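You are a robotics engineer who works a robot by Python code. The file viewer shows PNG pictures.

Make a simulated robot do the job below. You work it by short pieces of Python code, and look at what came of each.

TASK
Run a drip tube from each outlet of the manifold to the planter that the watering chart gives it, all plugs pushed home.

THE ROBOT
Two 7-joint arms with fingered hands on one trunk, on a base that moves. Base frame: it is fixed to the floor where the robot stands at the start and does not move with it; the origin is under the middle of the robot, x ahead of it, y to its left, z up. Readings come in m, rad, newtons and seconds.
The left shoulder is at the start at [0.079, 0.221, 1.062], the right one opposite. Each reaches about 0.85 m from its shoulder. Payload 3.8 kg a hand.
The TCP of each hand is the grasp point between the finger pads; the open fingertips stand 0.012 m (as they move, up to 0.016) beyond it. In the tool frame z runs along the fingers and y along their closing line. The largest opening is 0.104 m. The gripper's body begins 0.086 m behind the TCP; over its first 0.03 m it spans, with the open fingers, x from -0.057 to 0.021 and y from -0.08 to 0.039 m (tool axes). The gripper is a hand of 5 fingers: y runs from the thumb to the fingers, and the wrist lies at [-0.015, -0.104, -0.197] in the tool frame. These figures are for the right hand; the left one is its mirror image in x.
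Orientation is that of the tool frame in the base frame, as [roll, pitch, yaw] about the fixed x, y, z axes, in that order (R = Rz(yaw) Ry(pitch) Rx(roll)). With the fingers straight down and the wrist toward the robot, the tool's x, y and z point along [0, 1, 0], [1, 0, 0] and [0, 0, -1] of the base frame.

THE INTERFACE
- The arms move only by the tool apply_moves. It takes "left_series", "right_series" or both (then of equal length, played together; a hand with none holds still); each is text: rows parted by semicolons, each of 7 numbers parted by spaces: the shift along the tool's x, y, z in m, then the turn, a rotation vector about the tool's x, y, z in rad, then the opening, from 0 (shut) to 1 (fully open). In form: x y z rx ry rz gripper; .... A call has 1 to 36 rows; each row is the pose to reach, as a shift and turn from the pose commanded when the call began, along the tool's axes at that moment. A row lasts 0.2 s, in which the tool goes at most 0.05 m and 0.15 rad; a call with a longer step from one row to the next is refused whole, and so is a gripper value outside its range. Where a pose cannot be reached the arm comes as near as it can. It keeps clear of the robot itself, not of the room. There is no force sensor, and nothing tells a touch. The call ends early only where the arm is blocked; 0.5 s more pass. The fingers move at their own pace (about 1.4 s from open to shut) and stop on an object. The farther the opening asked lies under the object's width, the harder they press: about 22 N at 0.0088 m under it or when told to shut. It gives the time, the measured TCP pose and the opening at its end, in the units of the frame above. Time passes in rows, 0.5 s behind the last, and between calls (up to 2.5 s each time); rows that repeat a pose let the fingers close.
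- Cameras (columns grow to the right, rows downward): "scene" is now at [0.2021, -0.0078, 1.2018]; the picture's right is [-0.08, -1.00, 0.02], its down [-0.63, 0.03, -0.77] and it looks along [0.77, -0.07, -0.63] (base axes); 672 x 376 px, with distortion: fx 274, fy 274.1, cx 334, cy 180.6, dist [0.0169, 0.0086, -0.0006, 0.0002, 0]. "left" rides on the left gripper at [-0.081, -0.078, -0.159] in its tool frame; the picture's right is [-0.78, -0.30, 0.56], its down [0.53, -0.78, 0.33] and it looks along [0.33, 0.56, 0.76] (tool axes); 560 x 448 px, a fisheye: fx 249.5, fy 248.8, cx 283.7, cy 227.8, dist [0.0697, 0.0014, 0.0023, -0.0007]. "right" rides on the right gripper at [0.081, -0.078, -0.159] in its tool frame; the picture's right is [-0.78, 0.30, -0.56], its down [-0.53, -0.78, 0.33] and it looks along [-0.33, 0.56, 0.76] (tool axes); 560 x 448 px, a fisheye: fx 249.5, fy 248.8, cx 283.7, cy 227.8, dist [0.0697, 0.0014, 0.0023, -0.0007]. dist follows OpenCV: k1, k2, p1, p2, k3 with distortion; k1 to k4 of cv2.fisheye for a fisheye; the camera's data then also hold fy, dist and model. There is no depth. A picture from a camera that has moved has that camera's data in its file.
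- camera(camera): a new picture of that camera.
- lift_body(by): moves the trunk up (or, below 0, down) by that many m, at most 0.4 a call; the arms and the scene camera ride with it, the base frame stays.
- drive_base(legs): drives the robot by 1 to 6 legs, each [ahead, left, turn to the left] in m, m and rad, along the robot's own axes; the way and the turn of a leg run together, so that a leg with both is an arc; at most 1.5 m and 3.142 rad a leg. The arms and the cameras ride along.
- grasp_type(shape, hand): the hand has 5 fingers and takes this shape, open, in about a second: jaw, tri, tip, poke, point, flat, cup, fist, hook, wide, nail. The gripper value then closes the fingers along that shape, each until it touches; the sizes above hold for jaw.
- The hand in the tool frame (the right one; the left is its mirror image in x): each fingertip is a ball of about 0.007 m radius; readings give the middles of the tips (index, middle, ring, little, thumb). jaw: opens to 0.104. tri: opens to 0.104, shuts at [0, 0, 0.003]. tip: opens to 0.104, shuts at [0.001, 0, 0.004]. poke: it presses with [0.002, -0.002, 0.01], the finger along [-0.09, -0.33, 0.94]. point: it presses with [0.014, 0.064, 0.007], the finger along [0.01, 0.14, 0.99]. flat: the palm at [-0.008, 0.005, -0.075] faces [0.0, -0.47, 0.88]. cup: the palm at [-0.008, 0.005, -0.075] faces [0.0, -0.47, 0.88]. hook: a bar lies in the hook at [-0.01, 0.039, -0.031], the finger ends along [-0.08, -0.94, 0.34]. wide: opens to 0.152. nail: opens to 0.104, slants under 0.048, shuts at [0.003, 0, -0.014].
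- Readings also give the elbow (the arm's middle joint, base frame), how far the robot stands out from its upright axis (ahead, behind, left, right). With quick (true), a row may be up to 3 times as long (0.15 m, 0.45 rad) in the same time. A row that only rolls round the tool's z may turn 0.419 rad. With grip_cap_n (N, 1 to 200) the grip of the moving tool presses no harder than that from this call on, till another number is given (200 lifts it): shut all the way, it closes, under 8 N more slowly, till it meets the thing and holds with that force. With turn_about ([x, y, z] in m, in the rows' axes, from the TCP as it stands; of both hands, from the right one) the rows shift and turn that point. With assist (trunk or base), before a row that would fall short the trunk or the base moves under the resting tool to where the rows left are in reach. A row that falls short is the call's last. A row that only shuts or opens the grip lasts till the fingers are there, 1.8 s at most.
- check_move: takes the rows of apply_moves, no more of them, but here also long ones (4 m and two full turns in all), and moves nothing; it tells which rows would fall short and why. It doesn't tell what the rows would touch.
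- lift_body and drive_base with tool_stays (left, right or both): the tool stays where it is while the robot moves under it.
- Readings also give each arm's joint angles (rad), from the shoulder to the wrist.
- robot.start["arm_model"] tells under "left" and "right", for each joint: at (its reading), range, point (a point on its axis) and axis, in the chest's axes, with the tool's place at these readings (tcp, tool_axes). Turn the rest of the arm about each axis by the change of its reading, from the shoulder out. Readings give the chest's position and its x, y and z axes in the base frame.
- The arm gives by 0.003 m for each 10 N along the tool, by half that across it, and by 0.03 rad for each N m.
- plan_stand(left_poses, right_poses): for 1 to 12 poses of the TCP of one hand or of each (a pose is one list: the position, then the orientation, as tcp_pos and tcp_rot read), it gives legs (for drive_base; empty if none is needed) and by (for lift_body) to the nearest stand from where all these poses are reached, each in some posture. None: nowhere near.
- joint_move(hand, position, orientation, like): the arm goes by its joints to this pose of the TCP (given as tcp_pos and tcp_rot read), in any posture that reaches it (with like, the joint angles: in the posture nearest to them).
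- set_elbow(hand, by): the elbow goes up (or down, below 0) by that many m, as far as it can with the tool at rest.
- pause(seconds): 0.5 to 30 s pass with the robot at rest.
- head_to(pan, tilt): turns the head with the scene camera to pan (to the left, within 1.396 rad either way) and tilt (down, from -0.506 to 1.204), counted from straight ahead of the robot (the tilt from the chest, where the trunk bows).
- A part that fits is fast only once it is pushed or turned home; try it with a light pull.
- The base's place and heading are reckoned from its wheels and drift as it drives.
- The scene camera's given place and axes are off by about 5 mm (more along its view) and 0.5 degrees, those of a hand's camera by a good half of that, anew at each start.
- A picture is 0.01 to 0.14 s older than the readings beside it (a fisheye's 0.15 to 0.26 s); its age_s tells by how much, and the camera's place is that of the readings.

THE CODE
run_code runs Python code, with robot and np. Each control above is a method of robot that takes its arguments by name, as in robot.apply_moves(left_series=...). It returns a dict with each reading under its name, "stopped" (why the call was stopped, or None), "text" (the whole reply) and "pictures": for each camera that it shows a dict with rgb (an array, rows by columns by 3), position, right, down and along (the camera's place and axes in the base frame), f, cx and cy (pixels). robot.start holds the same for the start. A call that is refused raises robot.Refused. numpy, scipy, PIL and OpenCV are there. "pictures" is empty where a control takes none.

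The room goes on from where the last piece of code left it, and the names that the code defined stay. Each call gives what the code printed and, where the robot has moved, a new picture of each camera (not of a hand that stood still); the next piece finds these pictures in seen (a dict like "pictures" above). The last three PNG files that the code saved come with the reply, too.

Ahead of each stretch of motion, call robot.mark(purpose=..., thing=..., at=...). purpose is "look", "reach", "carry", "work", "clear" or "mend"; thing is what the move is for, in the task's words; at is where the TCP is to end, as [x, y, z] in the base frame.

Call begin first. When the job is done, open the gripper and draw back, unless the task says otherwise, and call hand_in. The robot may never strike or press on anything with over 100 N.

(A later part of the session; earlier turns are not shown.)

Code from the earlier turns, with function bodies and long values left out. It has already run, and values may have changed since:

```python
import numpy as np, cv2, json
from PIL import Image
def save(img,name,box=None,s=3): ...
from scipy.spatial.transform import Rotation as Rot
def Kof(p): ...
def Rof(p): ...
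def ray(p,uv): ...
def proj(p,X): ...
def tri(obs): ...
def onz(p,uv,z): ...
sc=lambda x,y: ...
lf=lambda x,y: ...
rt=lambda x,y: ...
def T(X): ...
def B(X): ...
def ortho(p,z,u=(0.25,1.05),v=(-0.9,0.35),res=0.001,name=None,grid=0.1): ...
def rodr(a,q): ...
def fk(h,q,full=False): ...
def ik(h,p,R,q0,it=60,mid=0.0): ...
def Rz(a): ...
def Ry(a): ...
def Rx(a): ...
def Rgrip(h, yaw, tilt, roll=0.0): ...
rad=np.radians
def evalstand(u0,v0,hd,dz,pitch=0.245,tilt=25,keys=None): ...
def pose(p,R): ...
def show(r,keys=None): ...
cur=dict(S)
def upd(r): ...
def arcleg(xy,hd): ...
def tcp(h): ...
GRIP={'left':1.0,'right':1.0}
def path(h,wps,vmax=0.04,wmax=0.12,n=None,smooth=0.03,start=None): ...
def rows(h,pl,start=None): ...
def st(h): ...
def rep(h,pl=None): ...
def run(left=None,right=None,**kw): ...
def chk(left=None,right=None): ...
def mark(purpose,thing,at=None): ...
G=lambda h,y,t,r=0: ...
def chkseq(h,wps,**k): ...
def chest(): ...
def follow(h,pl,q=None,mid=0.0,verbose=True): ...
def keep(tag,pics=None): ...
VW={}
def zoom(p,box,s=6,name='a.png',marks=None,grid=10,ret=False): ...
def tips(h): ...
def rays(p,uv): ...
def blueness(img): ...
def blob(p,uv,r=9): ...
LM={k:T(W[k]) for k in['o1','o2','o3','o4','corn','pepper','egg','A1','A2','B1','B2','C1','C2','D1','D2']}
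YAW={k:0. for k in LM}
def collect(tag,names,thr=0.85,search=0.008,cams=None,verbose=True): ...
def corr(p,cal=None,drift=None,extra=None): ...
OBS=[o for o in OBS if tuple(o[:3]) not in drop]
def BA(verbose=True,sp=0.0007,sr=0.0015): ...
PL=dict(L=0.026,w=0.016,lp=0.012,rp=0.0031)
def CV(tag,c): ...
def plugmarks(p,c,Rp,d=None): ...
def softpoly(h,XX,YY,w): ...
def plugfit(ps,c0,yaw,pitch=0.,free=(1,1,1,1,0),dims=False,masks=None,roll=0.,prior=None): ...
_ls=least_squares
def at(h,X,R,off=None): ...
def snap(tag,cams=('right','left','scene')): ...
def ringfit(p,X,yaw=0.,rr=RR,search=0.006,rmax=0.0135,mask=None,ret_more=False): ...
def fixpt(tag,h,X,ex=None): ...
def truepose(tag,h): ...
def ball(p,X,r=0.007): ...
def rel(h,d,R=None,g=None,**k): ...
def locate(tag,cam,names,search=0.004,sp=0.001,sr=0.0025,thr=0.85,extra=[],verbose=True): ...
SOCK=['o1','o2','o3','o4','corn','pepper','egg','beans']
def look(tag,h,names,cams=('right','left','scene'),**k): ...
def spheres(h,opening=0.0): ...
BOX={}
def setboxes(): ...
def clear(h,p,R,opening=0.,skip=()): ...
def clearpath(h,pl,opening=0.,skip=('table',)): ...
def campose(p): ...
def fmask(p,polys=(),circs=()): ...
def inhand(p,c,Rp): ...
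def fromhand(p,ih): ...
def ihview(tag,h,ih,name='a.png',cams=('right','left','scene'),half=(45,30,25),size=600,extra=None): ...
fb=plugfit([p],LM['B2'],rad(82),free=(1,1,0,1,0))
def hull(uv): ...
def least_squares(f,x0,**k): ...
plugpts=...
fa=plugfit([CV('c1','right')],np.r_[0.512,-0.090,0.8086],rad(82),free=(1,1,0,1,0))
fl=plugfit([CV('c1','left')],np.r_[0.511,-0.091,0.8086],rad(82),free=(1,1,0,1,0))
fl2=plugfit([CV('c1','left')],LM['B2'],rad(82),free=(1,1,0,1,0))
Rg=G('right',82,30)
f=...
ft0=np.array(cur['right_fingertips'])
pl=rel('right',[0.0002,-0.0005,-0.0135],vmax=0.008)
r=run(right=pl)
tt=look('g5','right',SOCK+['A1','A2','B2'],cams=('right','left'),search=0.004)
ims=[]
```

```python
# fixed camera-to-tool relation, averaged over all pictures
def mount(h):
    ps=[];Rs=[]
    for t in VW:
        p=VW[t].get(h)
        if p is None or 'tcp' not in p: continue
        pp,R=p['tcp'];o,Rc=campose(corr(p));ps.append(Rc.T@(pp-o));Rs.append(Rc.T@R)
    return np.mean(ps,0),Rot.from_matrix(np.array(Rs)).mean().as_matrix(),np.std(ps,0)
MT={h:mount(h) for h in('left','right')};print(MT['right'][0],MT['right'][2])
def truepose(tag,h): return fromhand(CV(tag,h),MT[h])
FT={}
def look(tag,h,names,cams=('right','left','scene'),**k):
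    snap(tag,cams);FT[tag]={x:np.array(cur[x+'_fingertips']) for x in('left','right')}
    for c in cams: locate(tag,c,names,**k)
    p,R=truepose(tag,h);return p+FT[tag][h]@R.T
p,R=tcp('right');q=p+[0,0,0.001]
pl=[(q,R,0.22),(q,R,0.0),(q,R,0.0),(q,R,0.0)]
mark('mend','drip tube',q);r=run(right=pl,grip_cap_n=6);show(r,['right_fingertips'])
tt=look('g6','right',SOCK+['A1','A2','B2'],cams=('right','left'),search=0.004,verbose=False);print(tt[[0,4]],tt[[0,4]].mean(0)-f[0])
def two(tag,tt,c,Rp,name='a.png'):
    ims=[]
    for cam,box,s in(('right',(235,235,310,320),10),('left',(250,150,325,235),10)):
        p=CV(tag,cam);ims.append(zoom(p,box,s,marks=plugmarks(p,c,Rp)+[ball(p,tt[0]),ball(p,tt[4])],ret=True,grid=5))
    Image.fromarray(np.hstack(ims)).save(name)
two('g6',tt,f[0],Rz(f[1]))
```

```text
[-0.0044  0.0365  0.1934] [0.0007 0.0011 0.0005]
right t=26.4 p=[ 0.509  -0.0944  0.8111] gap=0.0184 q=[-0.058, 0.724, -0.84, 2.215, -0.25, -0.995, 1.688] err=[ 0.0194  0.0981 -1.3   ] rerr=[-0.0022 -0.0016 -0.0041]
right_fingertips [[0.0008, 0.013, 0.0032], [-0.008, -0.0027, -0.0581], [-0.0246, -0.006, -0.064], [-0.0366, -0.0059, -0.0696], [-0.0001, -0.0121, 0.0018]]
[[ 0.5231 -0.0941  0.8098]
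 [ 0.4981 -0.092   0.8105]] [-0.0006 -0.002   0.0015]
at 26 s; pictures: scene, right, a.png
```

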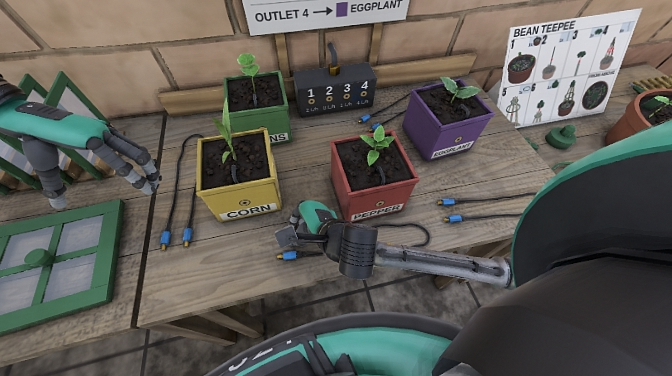

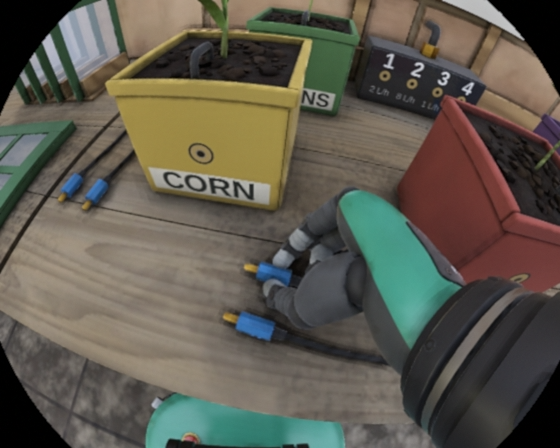

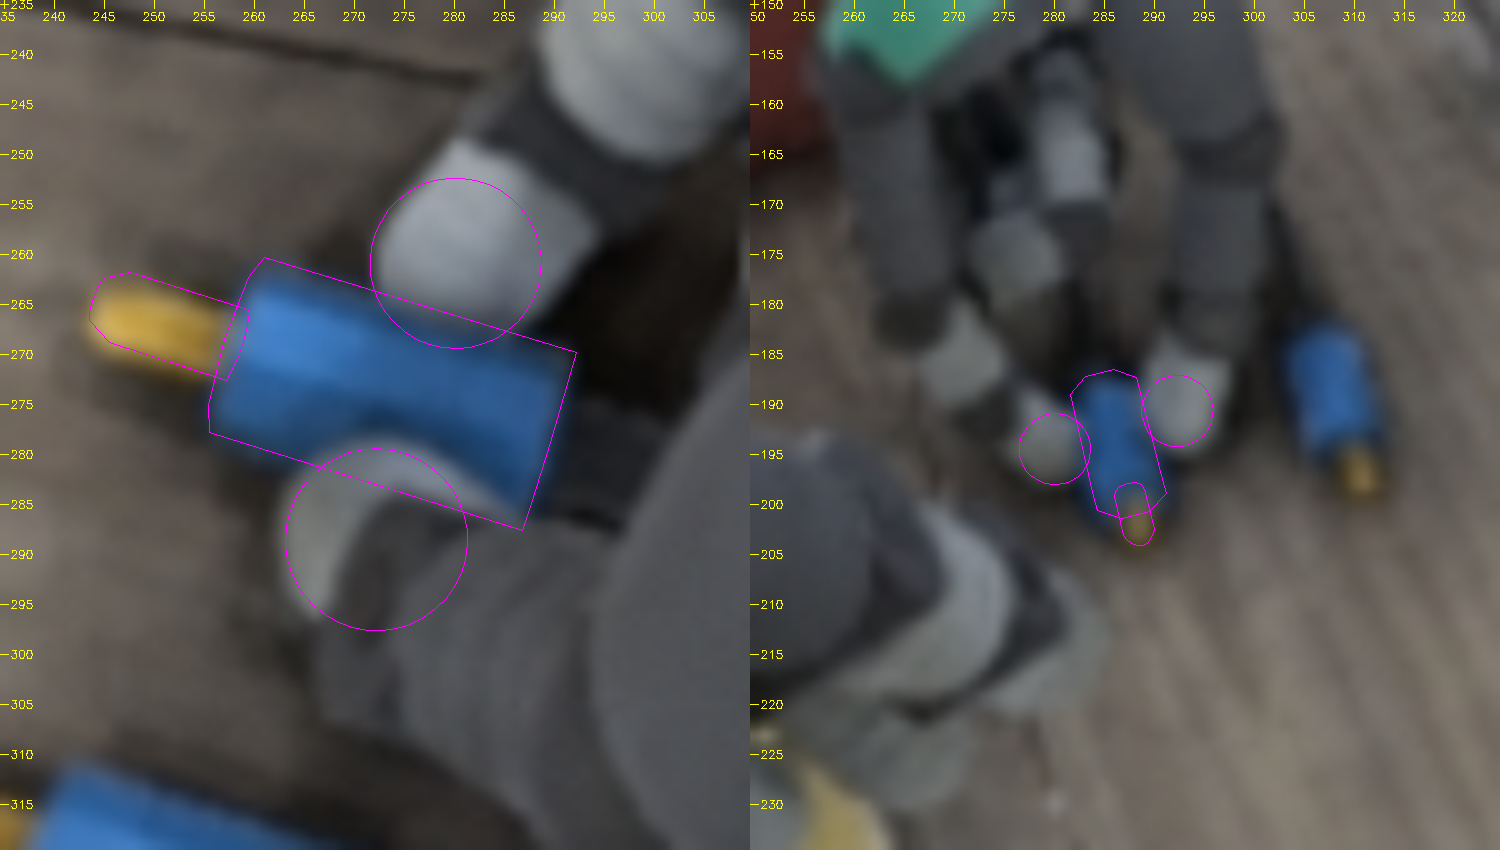

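```python
MR=fmask(VW['g6']['right'],polys=[[(270,262),(278,245),(300,245),(300,262),(287,270)],[(262,290),(280,281),(296,285),(296,260),(330,260),(330,330),(262,330)]],circs=[(280,261,10),(272,288,11)])
p=CV('g6','right');f6=plugfit([p],f[0],f[1],free=(1,1,0,1,0),masks=[MR]);IH=inhand(p,f6[0],Rz(f6[1]));print(f6[0],np.degrees(f6[1]))
pl=rel('right',[0,0,0.017],vmax=0.006)
mark('carry','drip tube',pl[-1][0]);r=run(right=pl);show(r,['right_fingertips'])
tt=look('g7','right',SOCK+['A1','A2','B2'],cams=('right','left'),search=0.004,verbose=False);print(tt[[0,4]],cur['right_finger_gap'],cur['right_fingertips'],cur['t'])
c,Rp=fromhand(CV('g7','right'),IH);two('g7',tt,c,Rp)
```

```text
[ 0.5109 -0.0911  0.8086] 84.18156469641836
right t=27.7 p=[ 0.5099 -0.0938  0.8298] gap=0.0170 q=[-0.054, 0.733, -0.827, 2.265, -0.225, -1.04, 1.667] err=[0.9204 0.5318 1.7   ] rerr=[-0.0028  0.0013  0.0015]
right_fingertips [[0.0008, 0.013, 0.0032], [-0.008, -0.0027, -0.0581], [-0.0255, -0.0038, -0.0658], [-0.0371, -0.0056, -0.0697], [0.0008, -0.0122, 0.0015]]
[[ 0.5221 -0.0941  0.8256]
 [ 0.497  -0.0913  0.827 ]] 0.017 [[0.0008, 0.013, 0.0032], [-0.008, -0.0027, -0.0581], [-0.0255, -0.0038, -0.0658], [-0.0371, -0.0056, -0.0697], [0.0008, -0.0122, 0.0015]] 27.7
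at 28 s; pictures: scene, right, a.png
```

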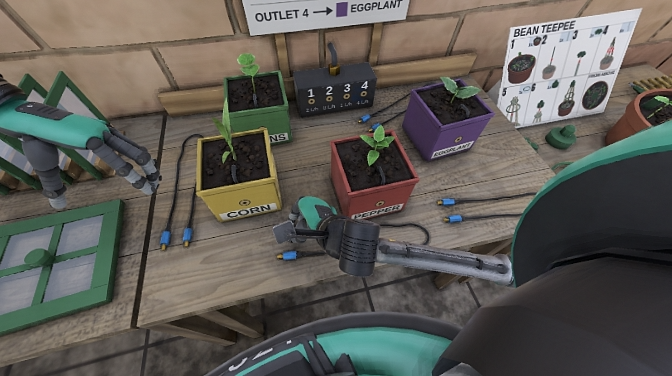

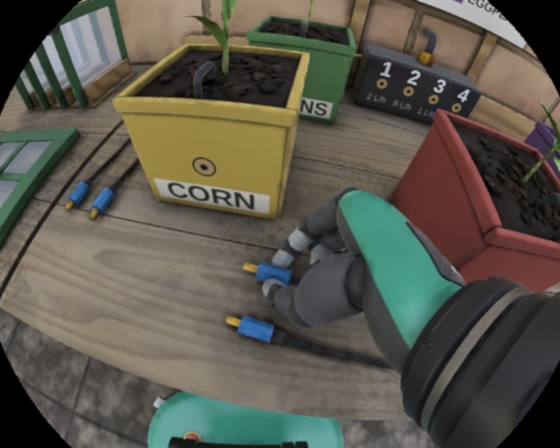

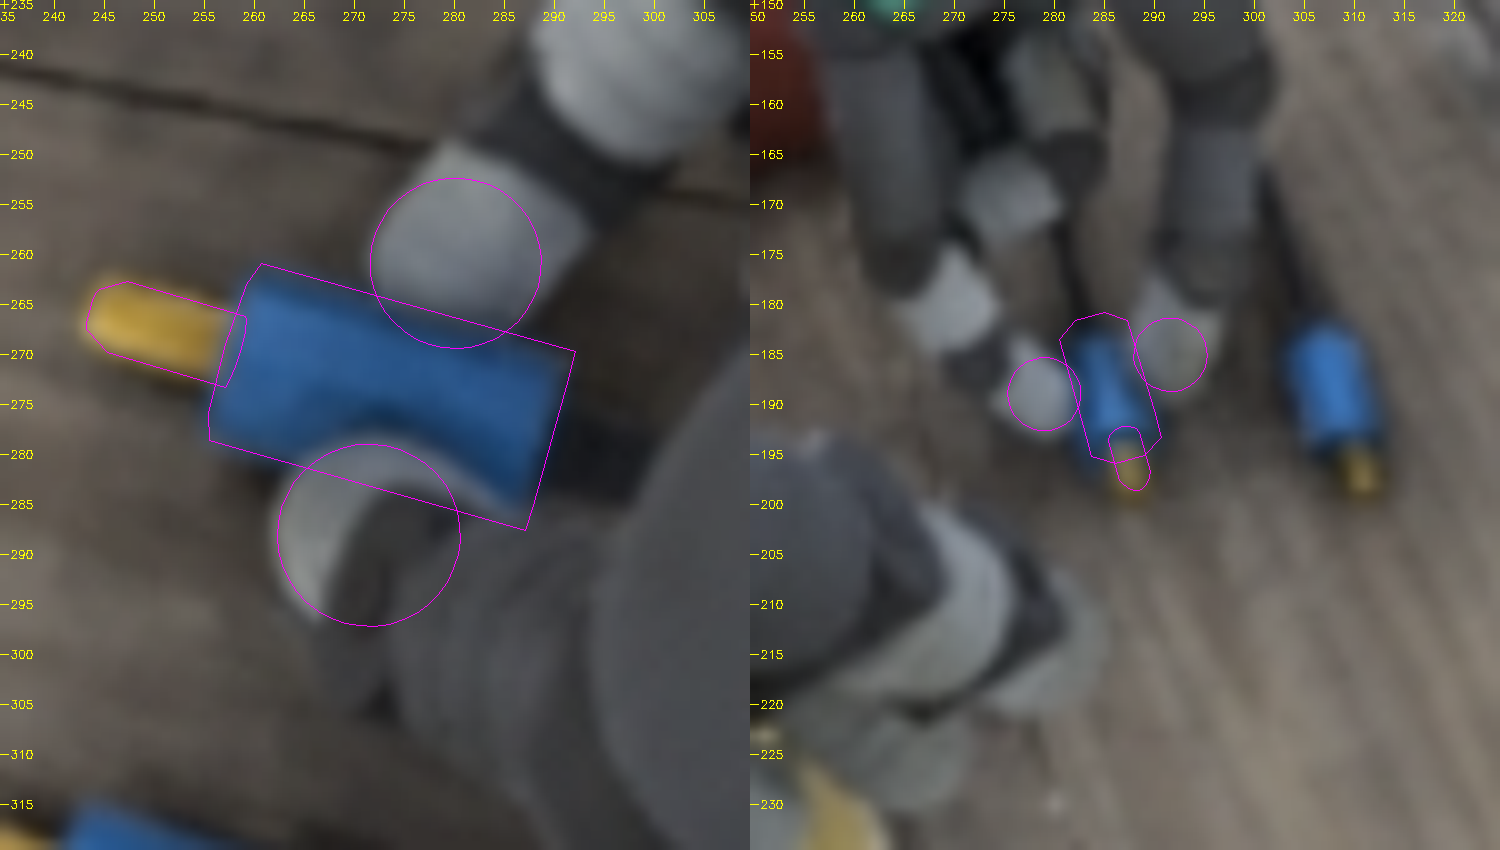

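```python
pp,R=tcp('right')
pl=path('right',[(pp+[0,0,0.022],R),([0.522,-0.108,0.875],G('right',55,30)),([0.555,-0.15,0.885],G('right',5,30,5))],wmax=0.11,vmax=0.025)
print(min(clear('right',p_,R_,0,('table',))[0] for p_,R_,g in pl))
mark('carry','drip tube',pl[-1][0]);r=run(right=pl);show(r,['right_fingertips'])
tt=look('c2','right',SOCK+['A1','A2','C1','C2','D1','B2'],search=0.006);print(tt[[0,4]])
c,Rp=ihview('c2','right',IH);print(c,Rp[:,0])
```

```text
(0.0179, 'pepperrim', 'middle')
right t=31.2 p=[ 0.5548 -0.1499  0.8835] gap=0.0144 q=[-0.01, 0.035, -0.691, 2.077, -0.826, -1.976, 2.199] err=[-0.2237  0.1191 -1.5   ] rerr=[-0.0011  0.0034 -0.0014]
right_fingertips [[0.0008, 0.013, 0.0032], [-0.008, -0.0027, -0.0581], [-0.0255, -0.0038, -0.0658], [-0.0371, -0.0056, -0.0697], [0.001, -0.0106, 0.0022]]
c2 right  o1(0.2,0.3|0.99) o2(0.1,0.4|0.99) o3(-0.0,0.4|0.98) o4(-0.2,0.4|0.99) C2(-1.2,-0.5) D1(-0.4,-0.0) B2(-1.4,-0.3)
 ex [-1.5919 -0.2666  0.8883  0.7885 -1.2708  0.565 ] res [0.1 0.1 0.1 0.  0.5 0.3 0.4]
c2 left  o4(0.4,0.2|0.96) A2(0.3,1.3) D1(-0.1,0.5) B2(-0.4,0.1)
 ex [-0.2148 -0.7498 -0.0697 -0.923  -0.2553  0.6783] res [0.3 0.6 0.2 0.6]
c2 scene  o1(0.0,0.1|0.97) o2(0.0,0.0|0.97) o3(0.0,0.0|0.98) o4(0.0,-0.1|0.97) pepper(0.1,0.0|0.85) egg(0.1,-0.1|0.92) A1(-0.0,0.1) A2(0.1,0.1) C1(0.1,0.1) C2(0.1,-0.3) D1(0.1,-0.1) B2(-1.8,0.9)
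 ex [ 0.3128 -0.4148 -0.3055  0.706  -0.1145  0.0658] res [0.1 0.1 0.  0.  0.1 0.  0.  0.1 0.1 0.4 0.1 1.7]
[[ 0.557  -0.1623  0.879 ]
 [ 0.5546 -0.139   0.882 ]]
[ 0.5572 -0.1497  0.8789] [ 0.992   0.126  -0.0036]
at 31 s; pictures: scene, right, a.png
```

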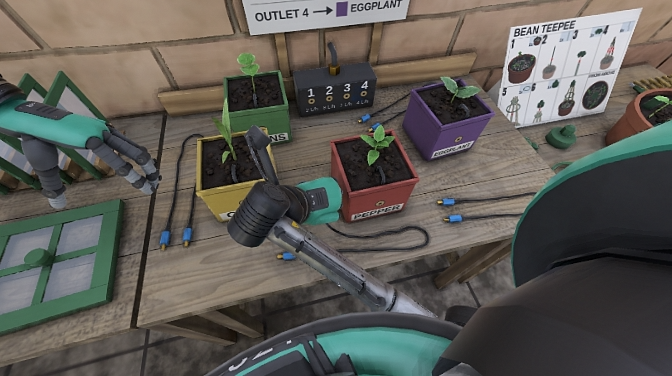

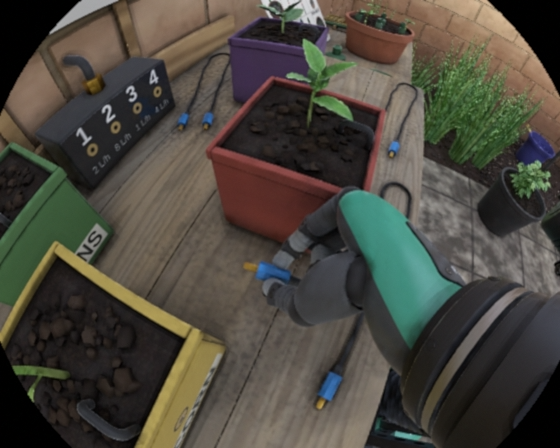

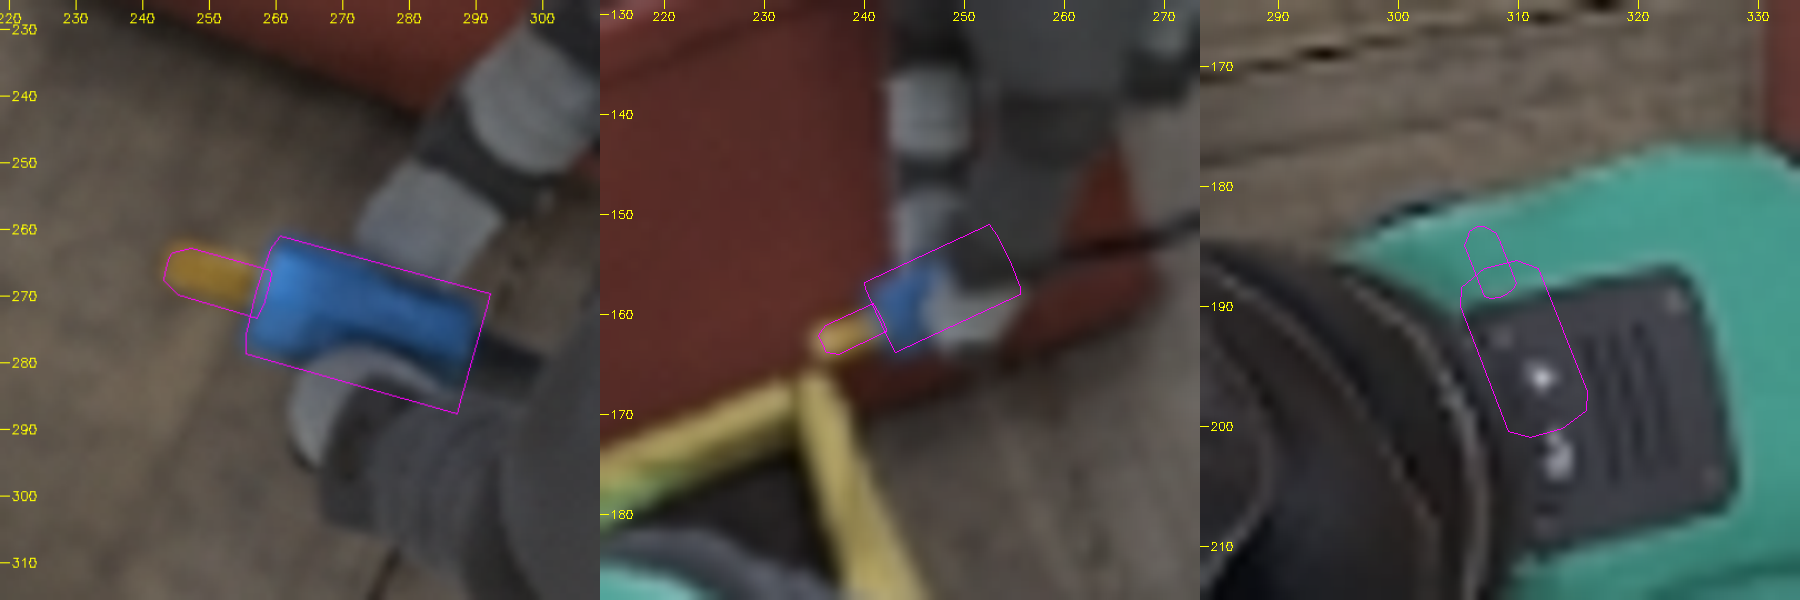

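```python
OBS[:]=[o for o in OBS if not(o[0]=='c2' and o[1]=='scene' and o[2]=='B2')]
MR=fmask(VW['c2']['right'],polys=[[(270,262),(278,245),(300,245),(300,262),(287,270)],[(262,290),(280,279),(296,283),(296,260),(330,260),(330,330),(262,330)]],circs=[(280,261,10),(272,287,12)])
ML=fmask(VW['c2']['left'],polys=[[(245,140),(244,154),(246,160),(246,170),(270,170),(270,140)],[(225,165),(240,166),(240,175),(225,175)]])
c,Rp=fromhand(CV('c2','right'),IH);e=Rot.from_matrix(Rp).as_euler('ZYX');print(c,np.degrees(e))
fj=plugfit([CV('c2','right'),CV('c2','left')],c,e[0],e[1],free=(1,1,1,1,1),masks=[MR,ML],roll=e[2]);print(fj[0],np.degrees(fj[1:3]),fj[4],(fj[0]-c)*1000)
fr=plugfit([CV('c2','right')],c,e[0],e[1],free=(1,1,0,1,0),masks=[MR],roll=e[2]);print(fr[0],np.degrees(fr[1:3]),fr[4],(fr[0]-c)*1000)
ims=[np.clip(zoom(VW[t]['right'],(235,240,305,305),8,ret=True).astype(float)*1.5,0,255).astype(np.uint8) for t in('g6','g7','c2')]
Image.fromarray(np.hstack(ims)).save('a.png')
p=CV('c2','left');zoom(p,(215,110,330,230),8,'b.png',marks=plugmarks(p,fj[0],Rz(fj[1])@Ry(fj[2]))+[ball(p,tt[0]),ball(p,tt[4])])
```

```text
[ 0.5572 -0.1497  0.8789] [7.2414 0.2077 5.1753]
[ 0.5584 -0.1505  0.8757] [ 6.3839 -5.6038] 1.1393476083054077 [ 1.2653 -0.8223 -3.2558]
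[ 0.5574 -0.1495  0.8789] [4.4677 0.2077] 1.2013318765996892 [0.2699 0.188  0.    ]
at 31 s; pictures: a.png, b.png
```

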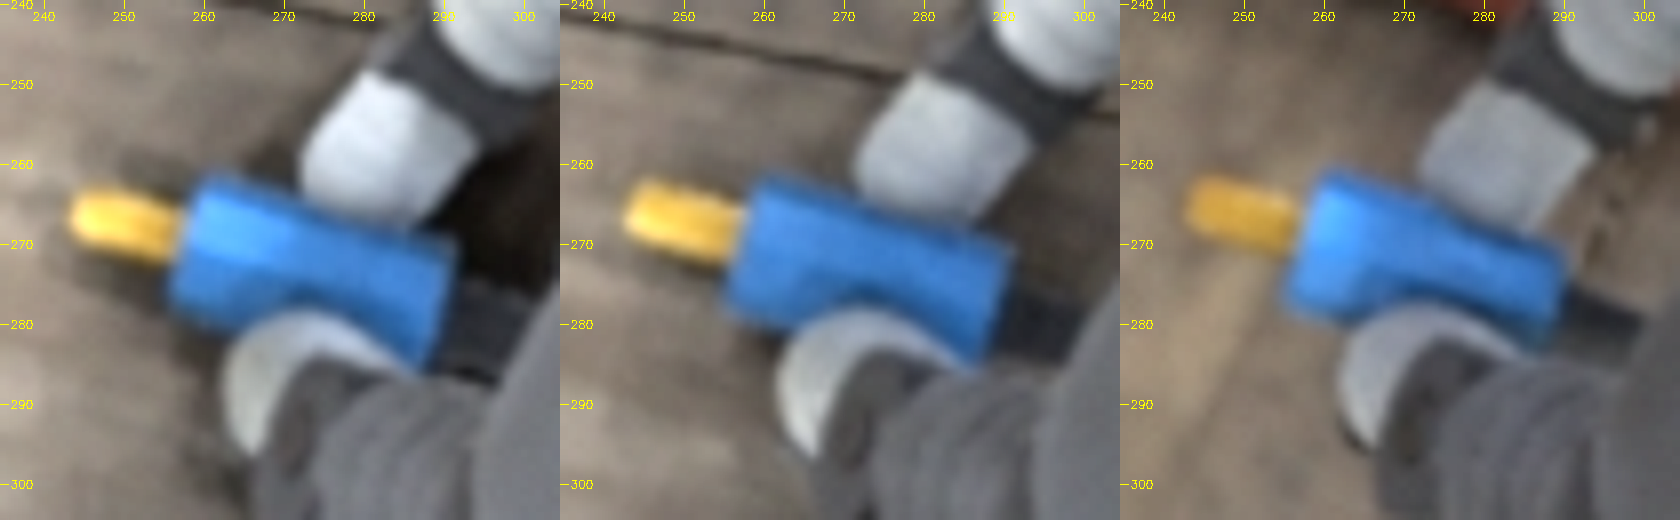

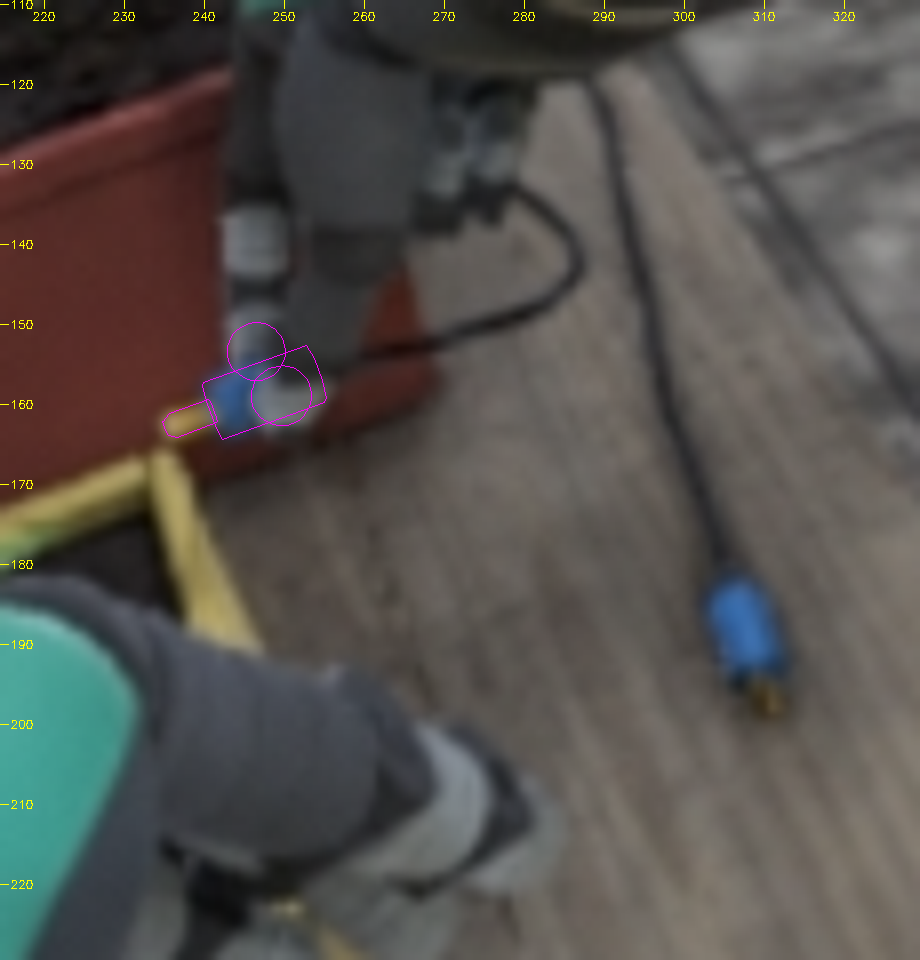

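```python
EST={}
_tcp=tcp
def est(h): return EST.get(h) or _tcp(h)
_path=path
def path(h,wps,**k):
    k.setdefault('start',est(h));return _path(h,wps,**k)
_rows=rows
def rows(h,pl,start=None): return _rows(h,pl,start or est(h))
def run(left=None,right=None,**kw):
    a={}
    if left: a['left_series']=rows('left',left)
    if right: a['right_series']=rows('right',right)
    r=upd(robot.apply_moves(**a,**kw))
    for h,pl in(('left',left),('right',right)):
        if pl: GRIP[h]=pl[-1][2];rep(h,pl);EST[h]=(pl[-1][0],pl[-1][1]);AIM[h]=EST[h];print('  tips',cur[h+'_fingertips'][0],cur[h+'_fingertips'][4])
    return r
AIM={}
def rel(h,d,R=None,g=None,**k):
    p,R0=est(h);return path(h,[(p+np.array(d),R0 if R is None else R,g)],**k)
def look(tag,h,names,cams=('right','left','scene'),**k):
    snap(tag,cams);FT[tag]={x:np.array(cur[x+'_fingertips']) for x in('left','right')}
    for c in cams: locate(tag,c,names,**k)
    p,R=truepose(tag,h);EST[h]=(p,R)
    if h in AIM: print('true-aim',(p-AIM[h][0])*1000,Rot.from_matrix(R@AIM[h][1].T).as_rotvec())
    return p+FT[tag][h]@R.T
EST['right']=truepose('c2','right')
def tool_for(h,ih,c,Rp):
    Rc=Rp@ih[1].T;o=c-Rc@ih[0];return o+Rc@MT[h][0],Rc@MT[h][1]
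def plug_at(k,stand,roll=0,pitch=0,yaw=0,d=(0,0,0)):
    Rp=Rz(YAW[k]+rad(yaw))@Ry(rad(pitch))@Rx(rad(roll));tip=LM[k]-Rz(YAW[k])[:,0]*stand+np.array(d);return tip-Rp[:,0]*(PL['L']/2+PL['lp']),Rp
IH=inhand(CV('c2','right'),fj[0]+[0,0.0004,0.0012],Rz(fj[1])@Ry(fj[2])@Rx(e[2]))
pt,Rt=tool_for('right',IH,*plug_at('o1',0.015,roll=10));print(pt,clear('right',pt,Rt)[:3],clear('right',pt+[0.027,0,0],Rt)[:3])
pl=path('right',[([0.66,-0.16,0.885],Rt),([0.75,-0.195,0.868],Rt),(pt,Rt)],vmax=0.032)
clearpath('right',pl);chk(right=pl)
```

```text
[ 0.82   -0.2094  0.8601] [(0.0338, 'beansrim', 'thumb'), (0.0342, 'man', 'thumb'), (0.0372, 'beans', 'thumb')] [(0.0072, 'man', 'thumb'), (0.0231, 'beansplant', 'wrist'), (0.0336, 'beansrim', 'wrist')]
1 [ 0.562 -0.151  0.883] [(0.0163, 'pepperrim', 'middle'), (0.0203, 'pepper', 'middle')]
2 [ 0.585 -0.153  0.883] [(0.0139, 'pepperrim', 'index'), (0.0177, 'pepper', 'index')]
3 [ 0.616 -0.156  0.884] [(0.0099, 'pepperrim', 'index'), (0.0139, 'pepper', 'index')]
4 [ 0.646 -0.16   0.884] [(0.0051, 'pepperrim', 'index'), (0.0091, 'pepper', 'index')]
5 [ 0.675 -0.167  0.881] [(0.0004, 'pepperrim', 'middle'), (0.0044, 'pepper', 'middle')]
6 [ 0.703 -0.177  0.877] [(-0.0089, 'pepperrim', 'ring'), (-0.0049, 'pepper', 'ring')]
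7 [ 0.731 -0.187  0.872] [(-0.0047, 'pepperrim', 'little'), (-0.0008, 'pepper', 'little')]
8 [ 0.76  -0.196  0.867] [(0.0214, 'pepperrim', 'palm'), (0.0255, 'pepper', 'palm')]
9 [ 0.789 -0.203  0.864] [(0.0275, 'beansrim', 'thumb'), (0.0315, 'beans', 'thumb')]
10 [ 0.812 -0.208  0.861] [(0.0322, 'beansrim', 'thumb'), (0.0356, 'beans', 'thumb')]
11 [ 0.82  -0.209  0.86 ] [(0.0338, 'beansrim', 'thumb'), (0.0342, 'man', 'thumb')]
every row is in reach
right fingertips at the last pose, as now bent (base frame): [[0.851, -0.058, 0.856], [0.817, -0.057, 0.91], [0.798, -0.059, 0.911], [0.785, -0.059, 0.91], [0.846, -0.035, 0.861]]
at 31 s; pictures: scene
```

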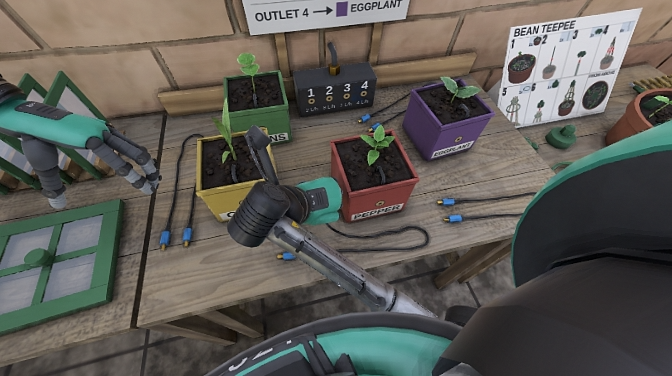

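```python
R0_=tool_for('right',IH,*plug_at('o1',0.015,roll=4))[1]
pl=path('right',[([0.62,-0.143,0.885],R0_),([0.715,-0.148,0.882],R0_),([0.765,-0.195,0.872],Rt),(pt,Rt)],vmax=0.032,smooth=0.02)
clearpath('right',pl)
mn=min(clear('right',p_,R_,0,('table',))[0] for p_,R_,g in pl)
if mn[0]>0.012:
    mark('carry','drip tube',pl[-1][0]);r=run(right=pl)
    tt=look('i1','right',SOCK+['C1','C2','D1','D2'],search=0.006);print(tt[[0,4]])
    def sockmarks(k): return lambda p:[proj(p,B(LM[k]+rr*np.c_[np.zeros(30),np.cos(np.linspace(0,2*np.pi,30)),np.sin(np.linspace(0,2*np.pi,30))]@Rz(YAW[k]).T)) for rr in(0.0033,0.0094)]
    c,Rp=ihview('i1','right',IH,extra=sockmarks('o1'));print(c,Rp[:,0])
```

```text
1 [ 0.561 -0.149  0.883] [(0.0186, 'pepperrim', 'middle'), (0.0226, 'pepper', 'middle')]
2 [ 0.584 -0.147  0.884] [(0.0152, 'cornplant', 'camera'), (0.0222, 'pepperrim', 'index')]
3 [ 0.612 -0.144  0.884] [(0.0001, 'cornplant', 'camera'), (0.0189, 'cornrim', 'thumb')]
4 [ 0.641 -0.144  0.884] [(-0.0035, 'cornplant', 'camera'), (0.0182, 'cornrim', 'thumb')]
5 [ 0.669 -0.146  0.883] [(-0.0139, 'cornplant', 'wrist'), (0.0195, 'cornrim', 'thumb')]
6 [ 0.697 -0.148  0.882] [(-0.0337, 'cornplant', 'wrist'), (0.0217, 'cornrim', 'thumb')]
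7 [ 0.723 -0.157  0.88 ] [(-0.0258, 'cornplant', 'wrist'), (0.0202, 'pepperrim', 'ring')]
8 [ 0.744 -0.175  0.876] [(-0.0007, 'cornplant', 'wrist'), (0.0126, 'pepperrim', 'little')]
9 [ 0.766 -0.192  0.872] [(0.0226, 'cornplant', 'wrist'), (0.0267, 'beansrim', 'thumb')]
10 [ 0.792 -0.202  0.866] [(0.0262, 'beansrim', 'thumb'), (0.03, 'beans', 'thumb')]
11 [ 0.813 -0.208  0.862] [(0.0319, 'beansrim', 'thumb'), (0.0354, 'beans', 'thumb')]
12 [ 0.82  -0.209  0.86 ] [(0.0338, 'beansrim', 'thumb'), (0.0342, 'man', 'thumb')]
at 31 s; pictures: none, as the robot has not moved
```

```python
Image.fromarray(np.hstack([zoom(VW['stand']['scene'],(185,15,285,165),6,ret=True),zoom(VW['stand']['left'],(325,195,425,345+35),5,ret=True)[:900],zoom(VW['h1']['left'],(40,110,240,290),5,ret=True)[:,:]])).save('a.png')
Image.fromarray(np.hstack([zoom(VW['lift']['right'],(0,20,170,190),5,ret=True),zoom(VW['lift']['scene'],(235,140,335,310),5,ret=True)])).save('b.png')
```

```text
at 31 s; pictures: b.png
```

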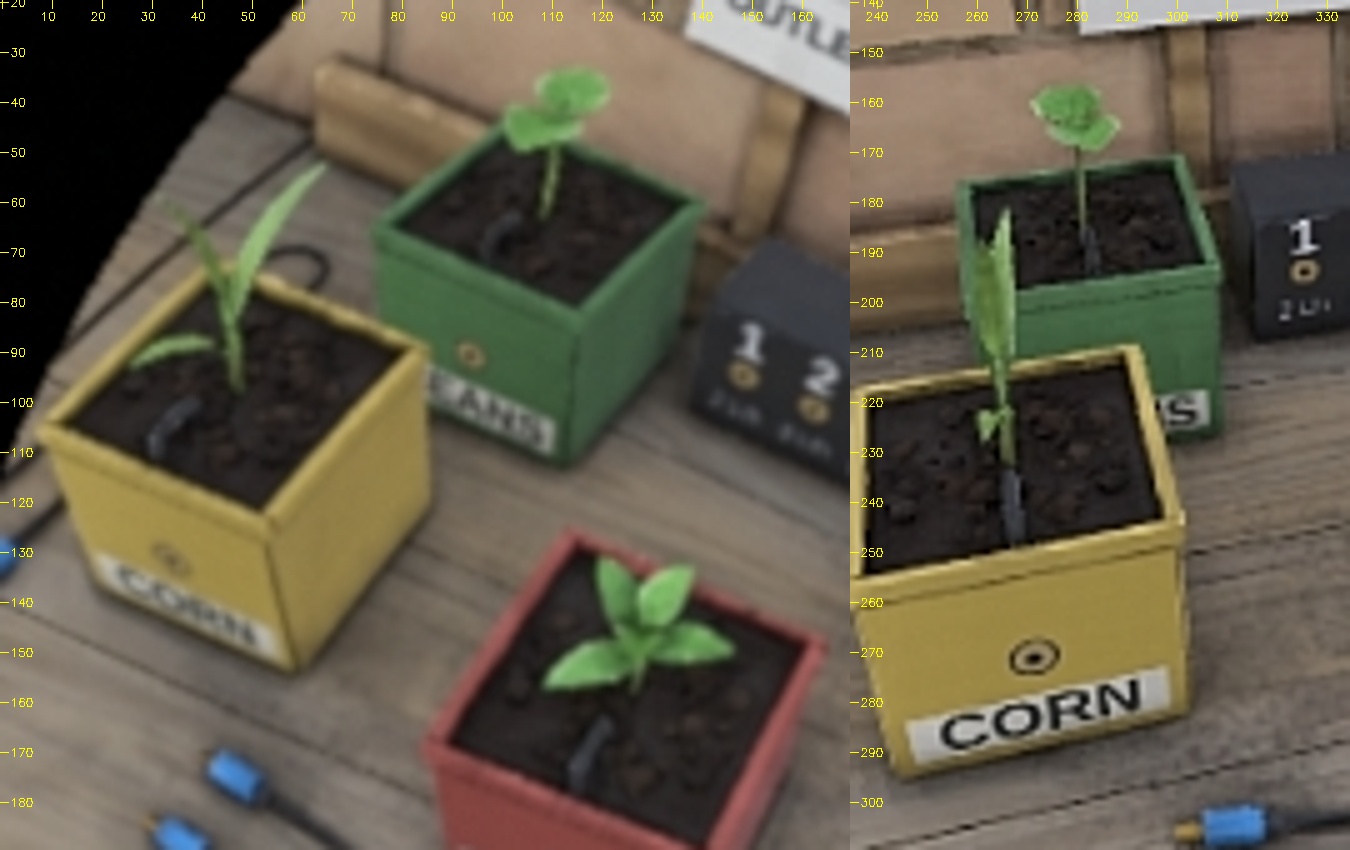

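```python
a,b_,c_=CV('lift','right'),CV('lift','scene'),CV('stand','left')
for n,o in {'corn1':[(a,(64.5,52.5)),(b_,(265.8,181.5)),(c_,(355.7,299.5))],'corn2':[(a,(31.5,58.5)),(c_,(367.5,369.5))],'corn3':[(a,(26,92.5)),(b_,(262,227.5)),(c_,(355.5,366))],'bean':[(a,(114,37.5)),(c_,(356,214))],'bean2':[(a,(108,45)),(c_,(365,232))]}.items():
    X,e_=tri(o);print(n,T(X),e_)
BOX['cornplant']=(np.array([0.652,-0.015,0.975]),np.array([0.06,0.02,0.05]),0)
pl=path('right',[([0.62,-0.143,0.893],R0_),([0.715,-0.148,0.895],R0_),([0.765,-0.195,0.88],Rt),(pt,Rt)],vmax=0.032,smooth=0.02)
clearpath('right',pl)
```

```text
corn1 [ 0.7086 -0.0287  1.0181] [array([-0.5, -0. ]), array([0.2, 0. ]), array([ 0.2, -0.6])]
corn2 [ 0.6008 -0.0371  1.0744] [array([-0.2, -0. ]), array([ 0.2, -0.3])]
corn3 [0.599  0.0005 0.9737] [array([-0.9, -1.7]), array([-4.8,  0.2]), array([ 7.6, -1. ])]
bean [ 0.866  -0.0685  0.994 ] [array([ 0.1, -0. ]), array([-0.1,  0.2])]
bean2 [ 0.8257 -0.0746  0.9929] [array([-0.6,  0. ]), array([ 0.5, -0.8])]
1 [ 0.561 -0.149  0.884] [(0.0189, 'pepperrim', 'middle'), (0.0229, 'pepper', 'middle')]
2 [ 0.584 -0.147  0.887] [(0.0225, 'pepperrim', 'index'), (0.0256, 'cornrim', 'thumb')]
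3 [ 0.612 -0.144  0.891] [(0.0206, 'cornrim', 'thumb'), (0.0246, 'corn', 'thumb')]
4 [ 0.641 -0.144  0.893] [(0.0157, 'cornplant', 'wrist'), (0.0209, 'cornrim', 'thumb')]
5 [ 0.67  -0.146  0.894] [(0.0061, 'cornplant', 'wrist'), (0.0225, 'cornrim', 'thumb')]
6 [ 0.699 -0.148  0.894] [(0.0084, 'cornplant', 'wrist'), (0.0248, 'cornrim', 'thumb')]
7 [ 0.724 -0.158  0.892] [(0.0182, 'cornplant', 'wrist'), (0.025, 'pepperrim', 'ring')]
8 [ 0.745 -0.176  0.886] [(0.0152, 'pepperrim', 'little'), (0.0204, 'pepper', 'little')]
9 [ 0.767 -0.193  0.879] [(0.0266, 'beansrim', 'thumb'), (0.0307, 'pepperrim', 'palm')]
10 [ 0.792 -0.202  0.87 ] [(0.0264, 'beansrim', 'thumb'), (0.0301, 'beans', 'thumb')]
11 [ 0.813 -0.208  0.863] [(0.0319, 'beansrim', 'thumb'), (0.0354, 'beans', 'thumb')]
12 [ 0.82  -0.209  0.86 ] [(0.0338, 'beansrim', 'thumb'), (0.0342, 'man', 'thumb')]
at 31 s; pictures: none, as the robot has not moved
```

```python
def sockmarks(k): return lambda p:[proj(p,B(LM[k]+rr*np.c_[np.zeros(30),np.cos(np.linspace(0,2*np.pi,30)),np.sin(np.linspace(0,2*np.pi,30))]@Rz(YAW[k]).T)) for rr in(0.0033,0.0094)]
pl=path('right',[([0.62,-0.146,0.90],R0_),([0.715,-0.152,0.903],R0_),([0.765,-0.195,0.885],Rt),(pt,Rt)],vmax=0.032,smooth=0.02)
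print(min(clear('right',p_,R_,0,('table',))[0] for p_,R_,g in pl))
mark('carry','drip tube',pl[-1][0]);r=run(right=pl)
tt=look('i1','right',SOCK+['C1','C2','D1','D2'],search=0.006);print(tt[[0,4]])
c,Rp=ihview('i1','right',IH,extra=sockmarks('o1'));print(c,Rp[:,0])
```

```text
(0.0134, 'cornplant', 'wrist')
right t=34.2 p=[ 0.8206 -0.2081  0.8605] gap=0.0000 q=[0.74, 0.03, -0.363, 1.079, -0.358, -1.641, 2.192] err=[0.664  1.2964 0.3888] rerr=[ 0.0006 -0.0014 -0.0017]
  tips [0.003, 0.0058, 0.0038] [-0.0003, -0.0039, 0.0026]
i1 right  o1(-3.2,1.0|0.89) D1(-3.4,0.1) D2(-3.4,-0.3)
 ex [-1.2368 -1.1912  0.7879 -1.5034  2.2657 -8.7736] res [0.1 0.2 0.2]
i1 left  o2(0.7,0.0|0.89) C2(0.1,0.3) D2(-0.4,-0.1)
 ex [ 0.0515  0.4951  0.5588 -0.2578 -0.3728  0.1974] res [0.3 0.2 0.7]
i1 scene  o3(0.0,-0.0|0.98) o4(0.1,-0.1|0.96) corn(0.1,-0.0|0.86) egg(0.1,-0.0|0.91) D1(0.2,-0.0) D2(-0.2,-0.4)
 ex [ 0.0999  0.0793  0.0648  0.1931  0.3935 -0.0971] res [0.  0.  0.  0.1 0.1 0.3]
true-aim [-0.1135  1.5417  1.4879] [-0.001   0.0037 -0.0101]
[[ 0.8239 -0.2134  0.8584]
 [ 0.8208 -0.2036  0.8598]]
[ 0.824  -0.2082  0.8555] [ 0.9999 -0.0101 -0.0037]
at 34 s; pictures: scene, right, a.png
```

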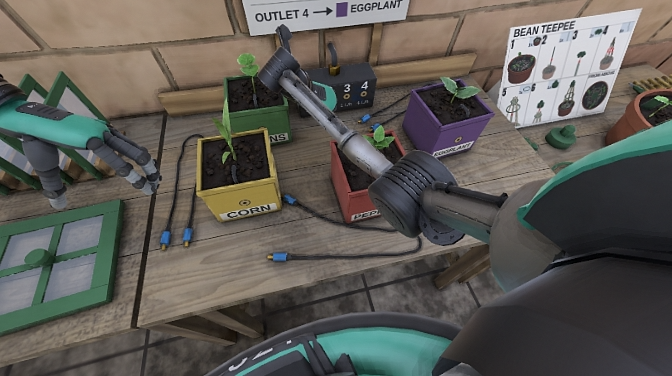

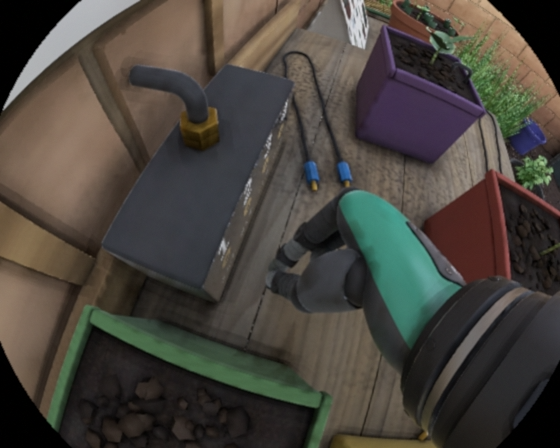

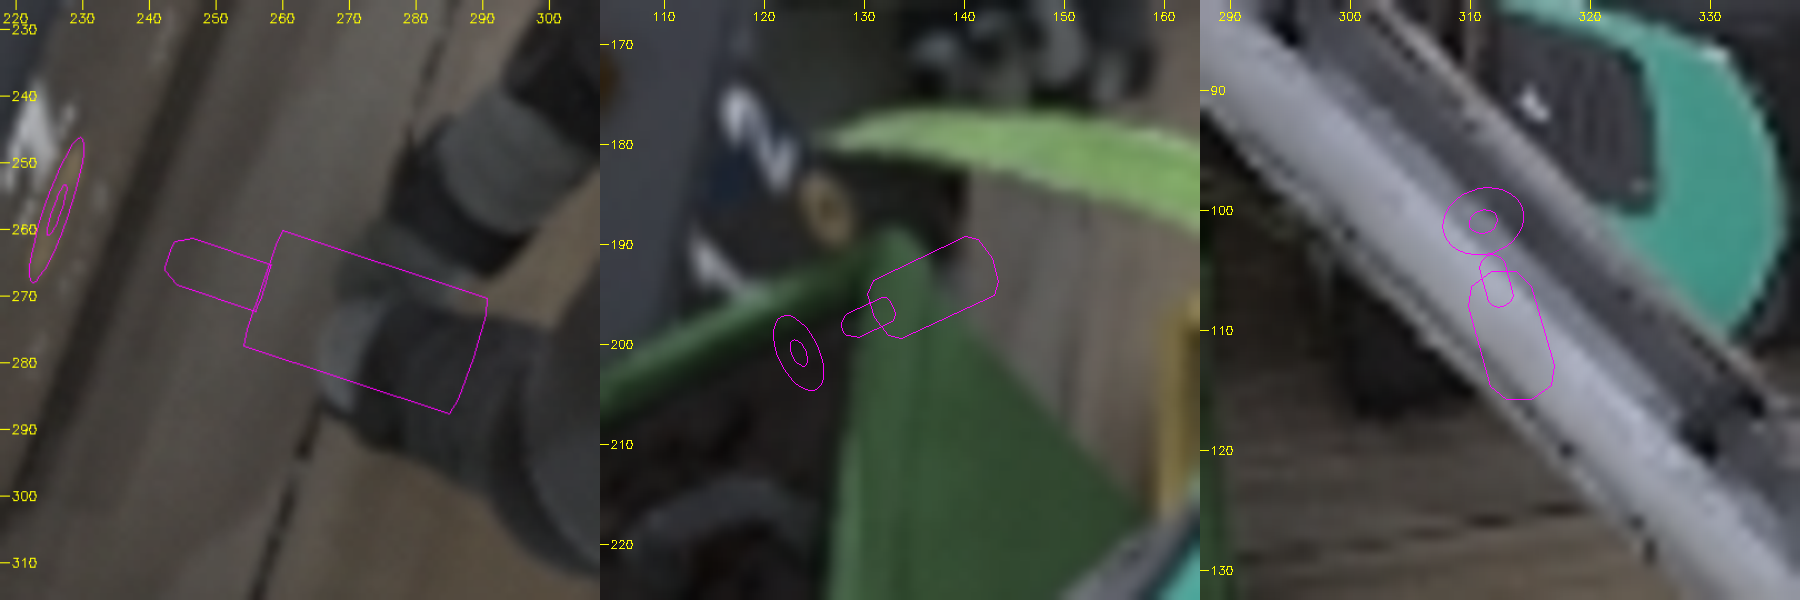

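```python
OBS[:]=[o for o in OBS if o[0]!='i1']
ps=[CV('i1','scene'),CV('i1','left')]
b=blob(ps[0],np.array([290,200.]),10);X=T(onz(ps[0],b[0],0.8086));print(X)
fB1=plugfit(ps[:1],X,rad(55),free=(1,1,0,1,0));print(fB1[0],np.degrees(fB1[1]))
b=blob(ps[0],np.array([280,257.]),10);X=T(onz(ps[0],b[0],0.8086))
fB2=plugfit(ps,X,rad(85),free=(1,1,0,1,0));print(fB2[0],np.degrees(fB2[1]))
ortho(ps[0],0.806,u=(0.38,0.75),v=(-0.45,0.05),res=0.0004,name='a.png',grid=0.05)
zoom(ps[1],(180,60,340,230),6,'b.png',marks=plugmarks(ps[1],fB1[0],Rz(fB1[1]))+plugmarks(ps[1],fB2[0],Rz(fB2[1])))
for t in(0,10,15,20,30):
    R=G('right',np.degrees(fB1[1]),t);print(t,clear('right',fB1[0]-R@[0.003,0,-0.014],R,0.008,('table',))[:3])
```

```text
[ 0.5972 -0.1046  0.8086]
[ 0.5974 -0.1043  0.8086] 40.685875871881336
[ 0.4693 -0.0646  0.8086] 76.8707774516015
0 [(-0.0189, 'cornplant', 'camera'), (-0.017, 'corn', 'thumb'), (-0.0123, 'cornrim', 'palm')]
10 [(-0.014, 'cornplant', 'camera'), (-0.0061, 'corn', 'thumb'), (0.0013, 'cornrim', 'palm')]
15 [(-0.0042, 'corn', 'thumb'), (-0.0028, 'cornplant', 'camera'), (0.0095, 'cornrim', 'palm')]
20 [(-0.0042, 'corn', 'thumb'), (0.0087, 'cornplant', 'camera'), (0.0178, 'cornrim', 'palm')]
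30 [(-0.0049, 'corn', 'thumb'), (0.0326, 'cornplant', 'camera'), (0.0334, 'cornrim', 'thumb')]
at 34 s; pictures: a.png, b.png
```

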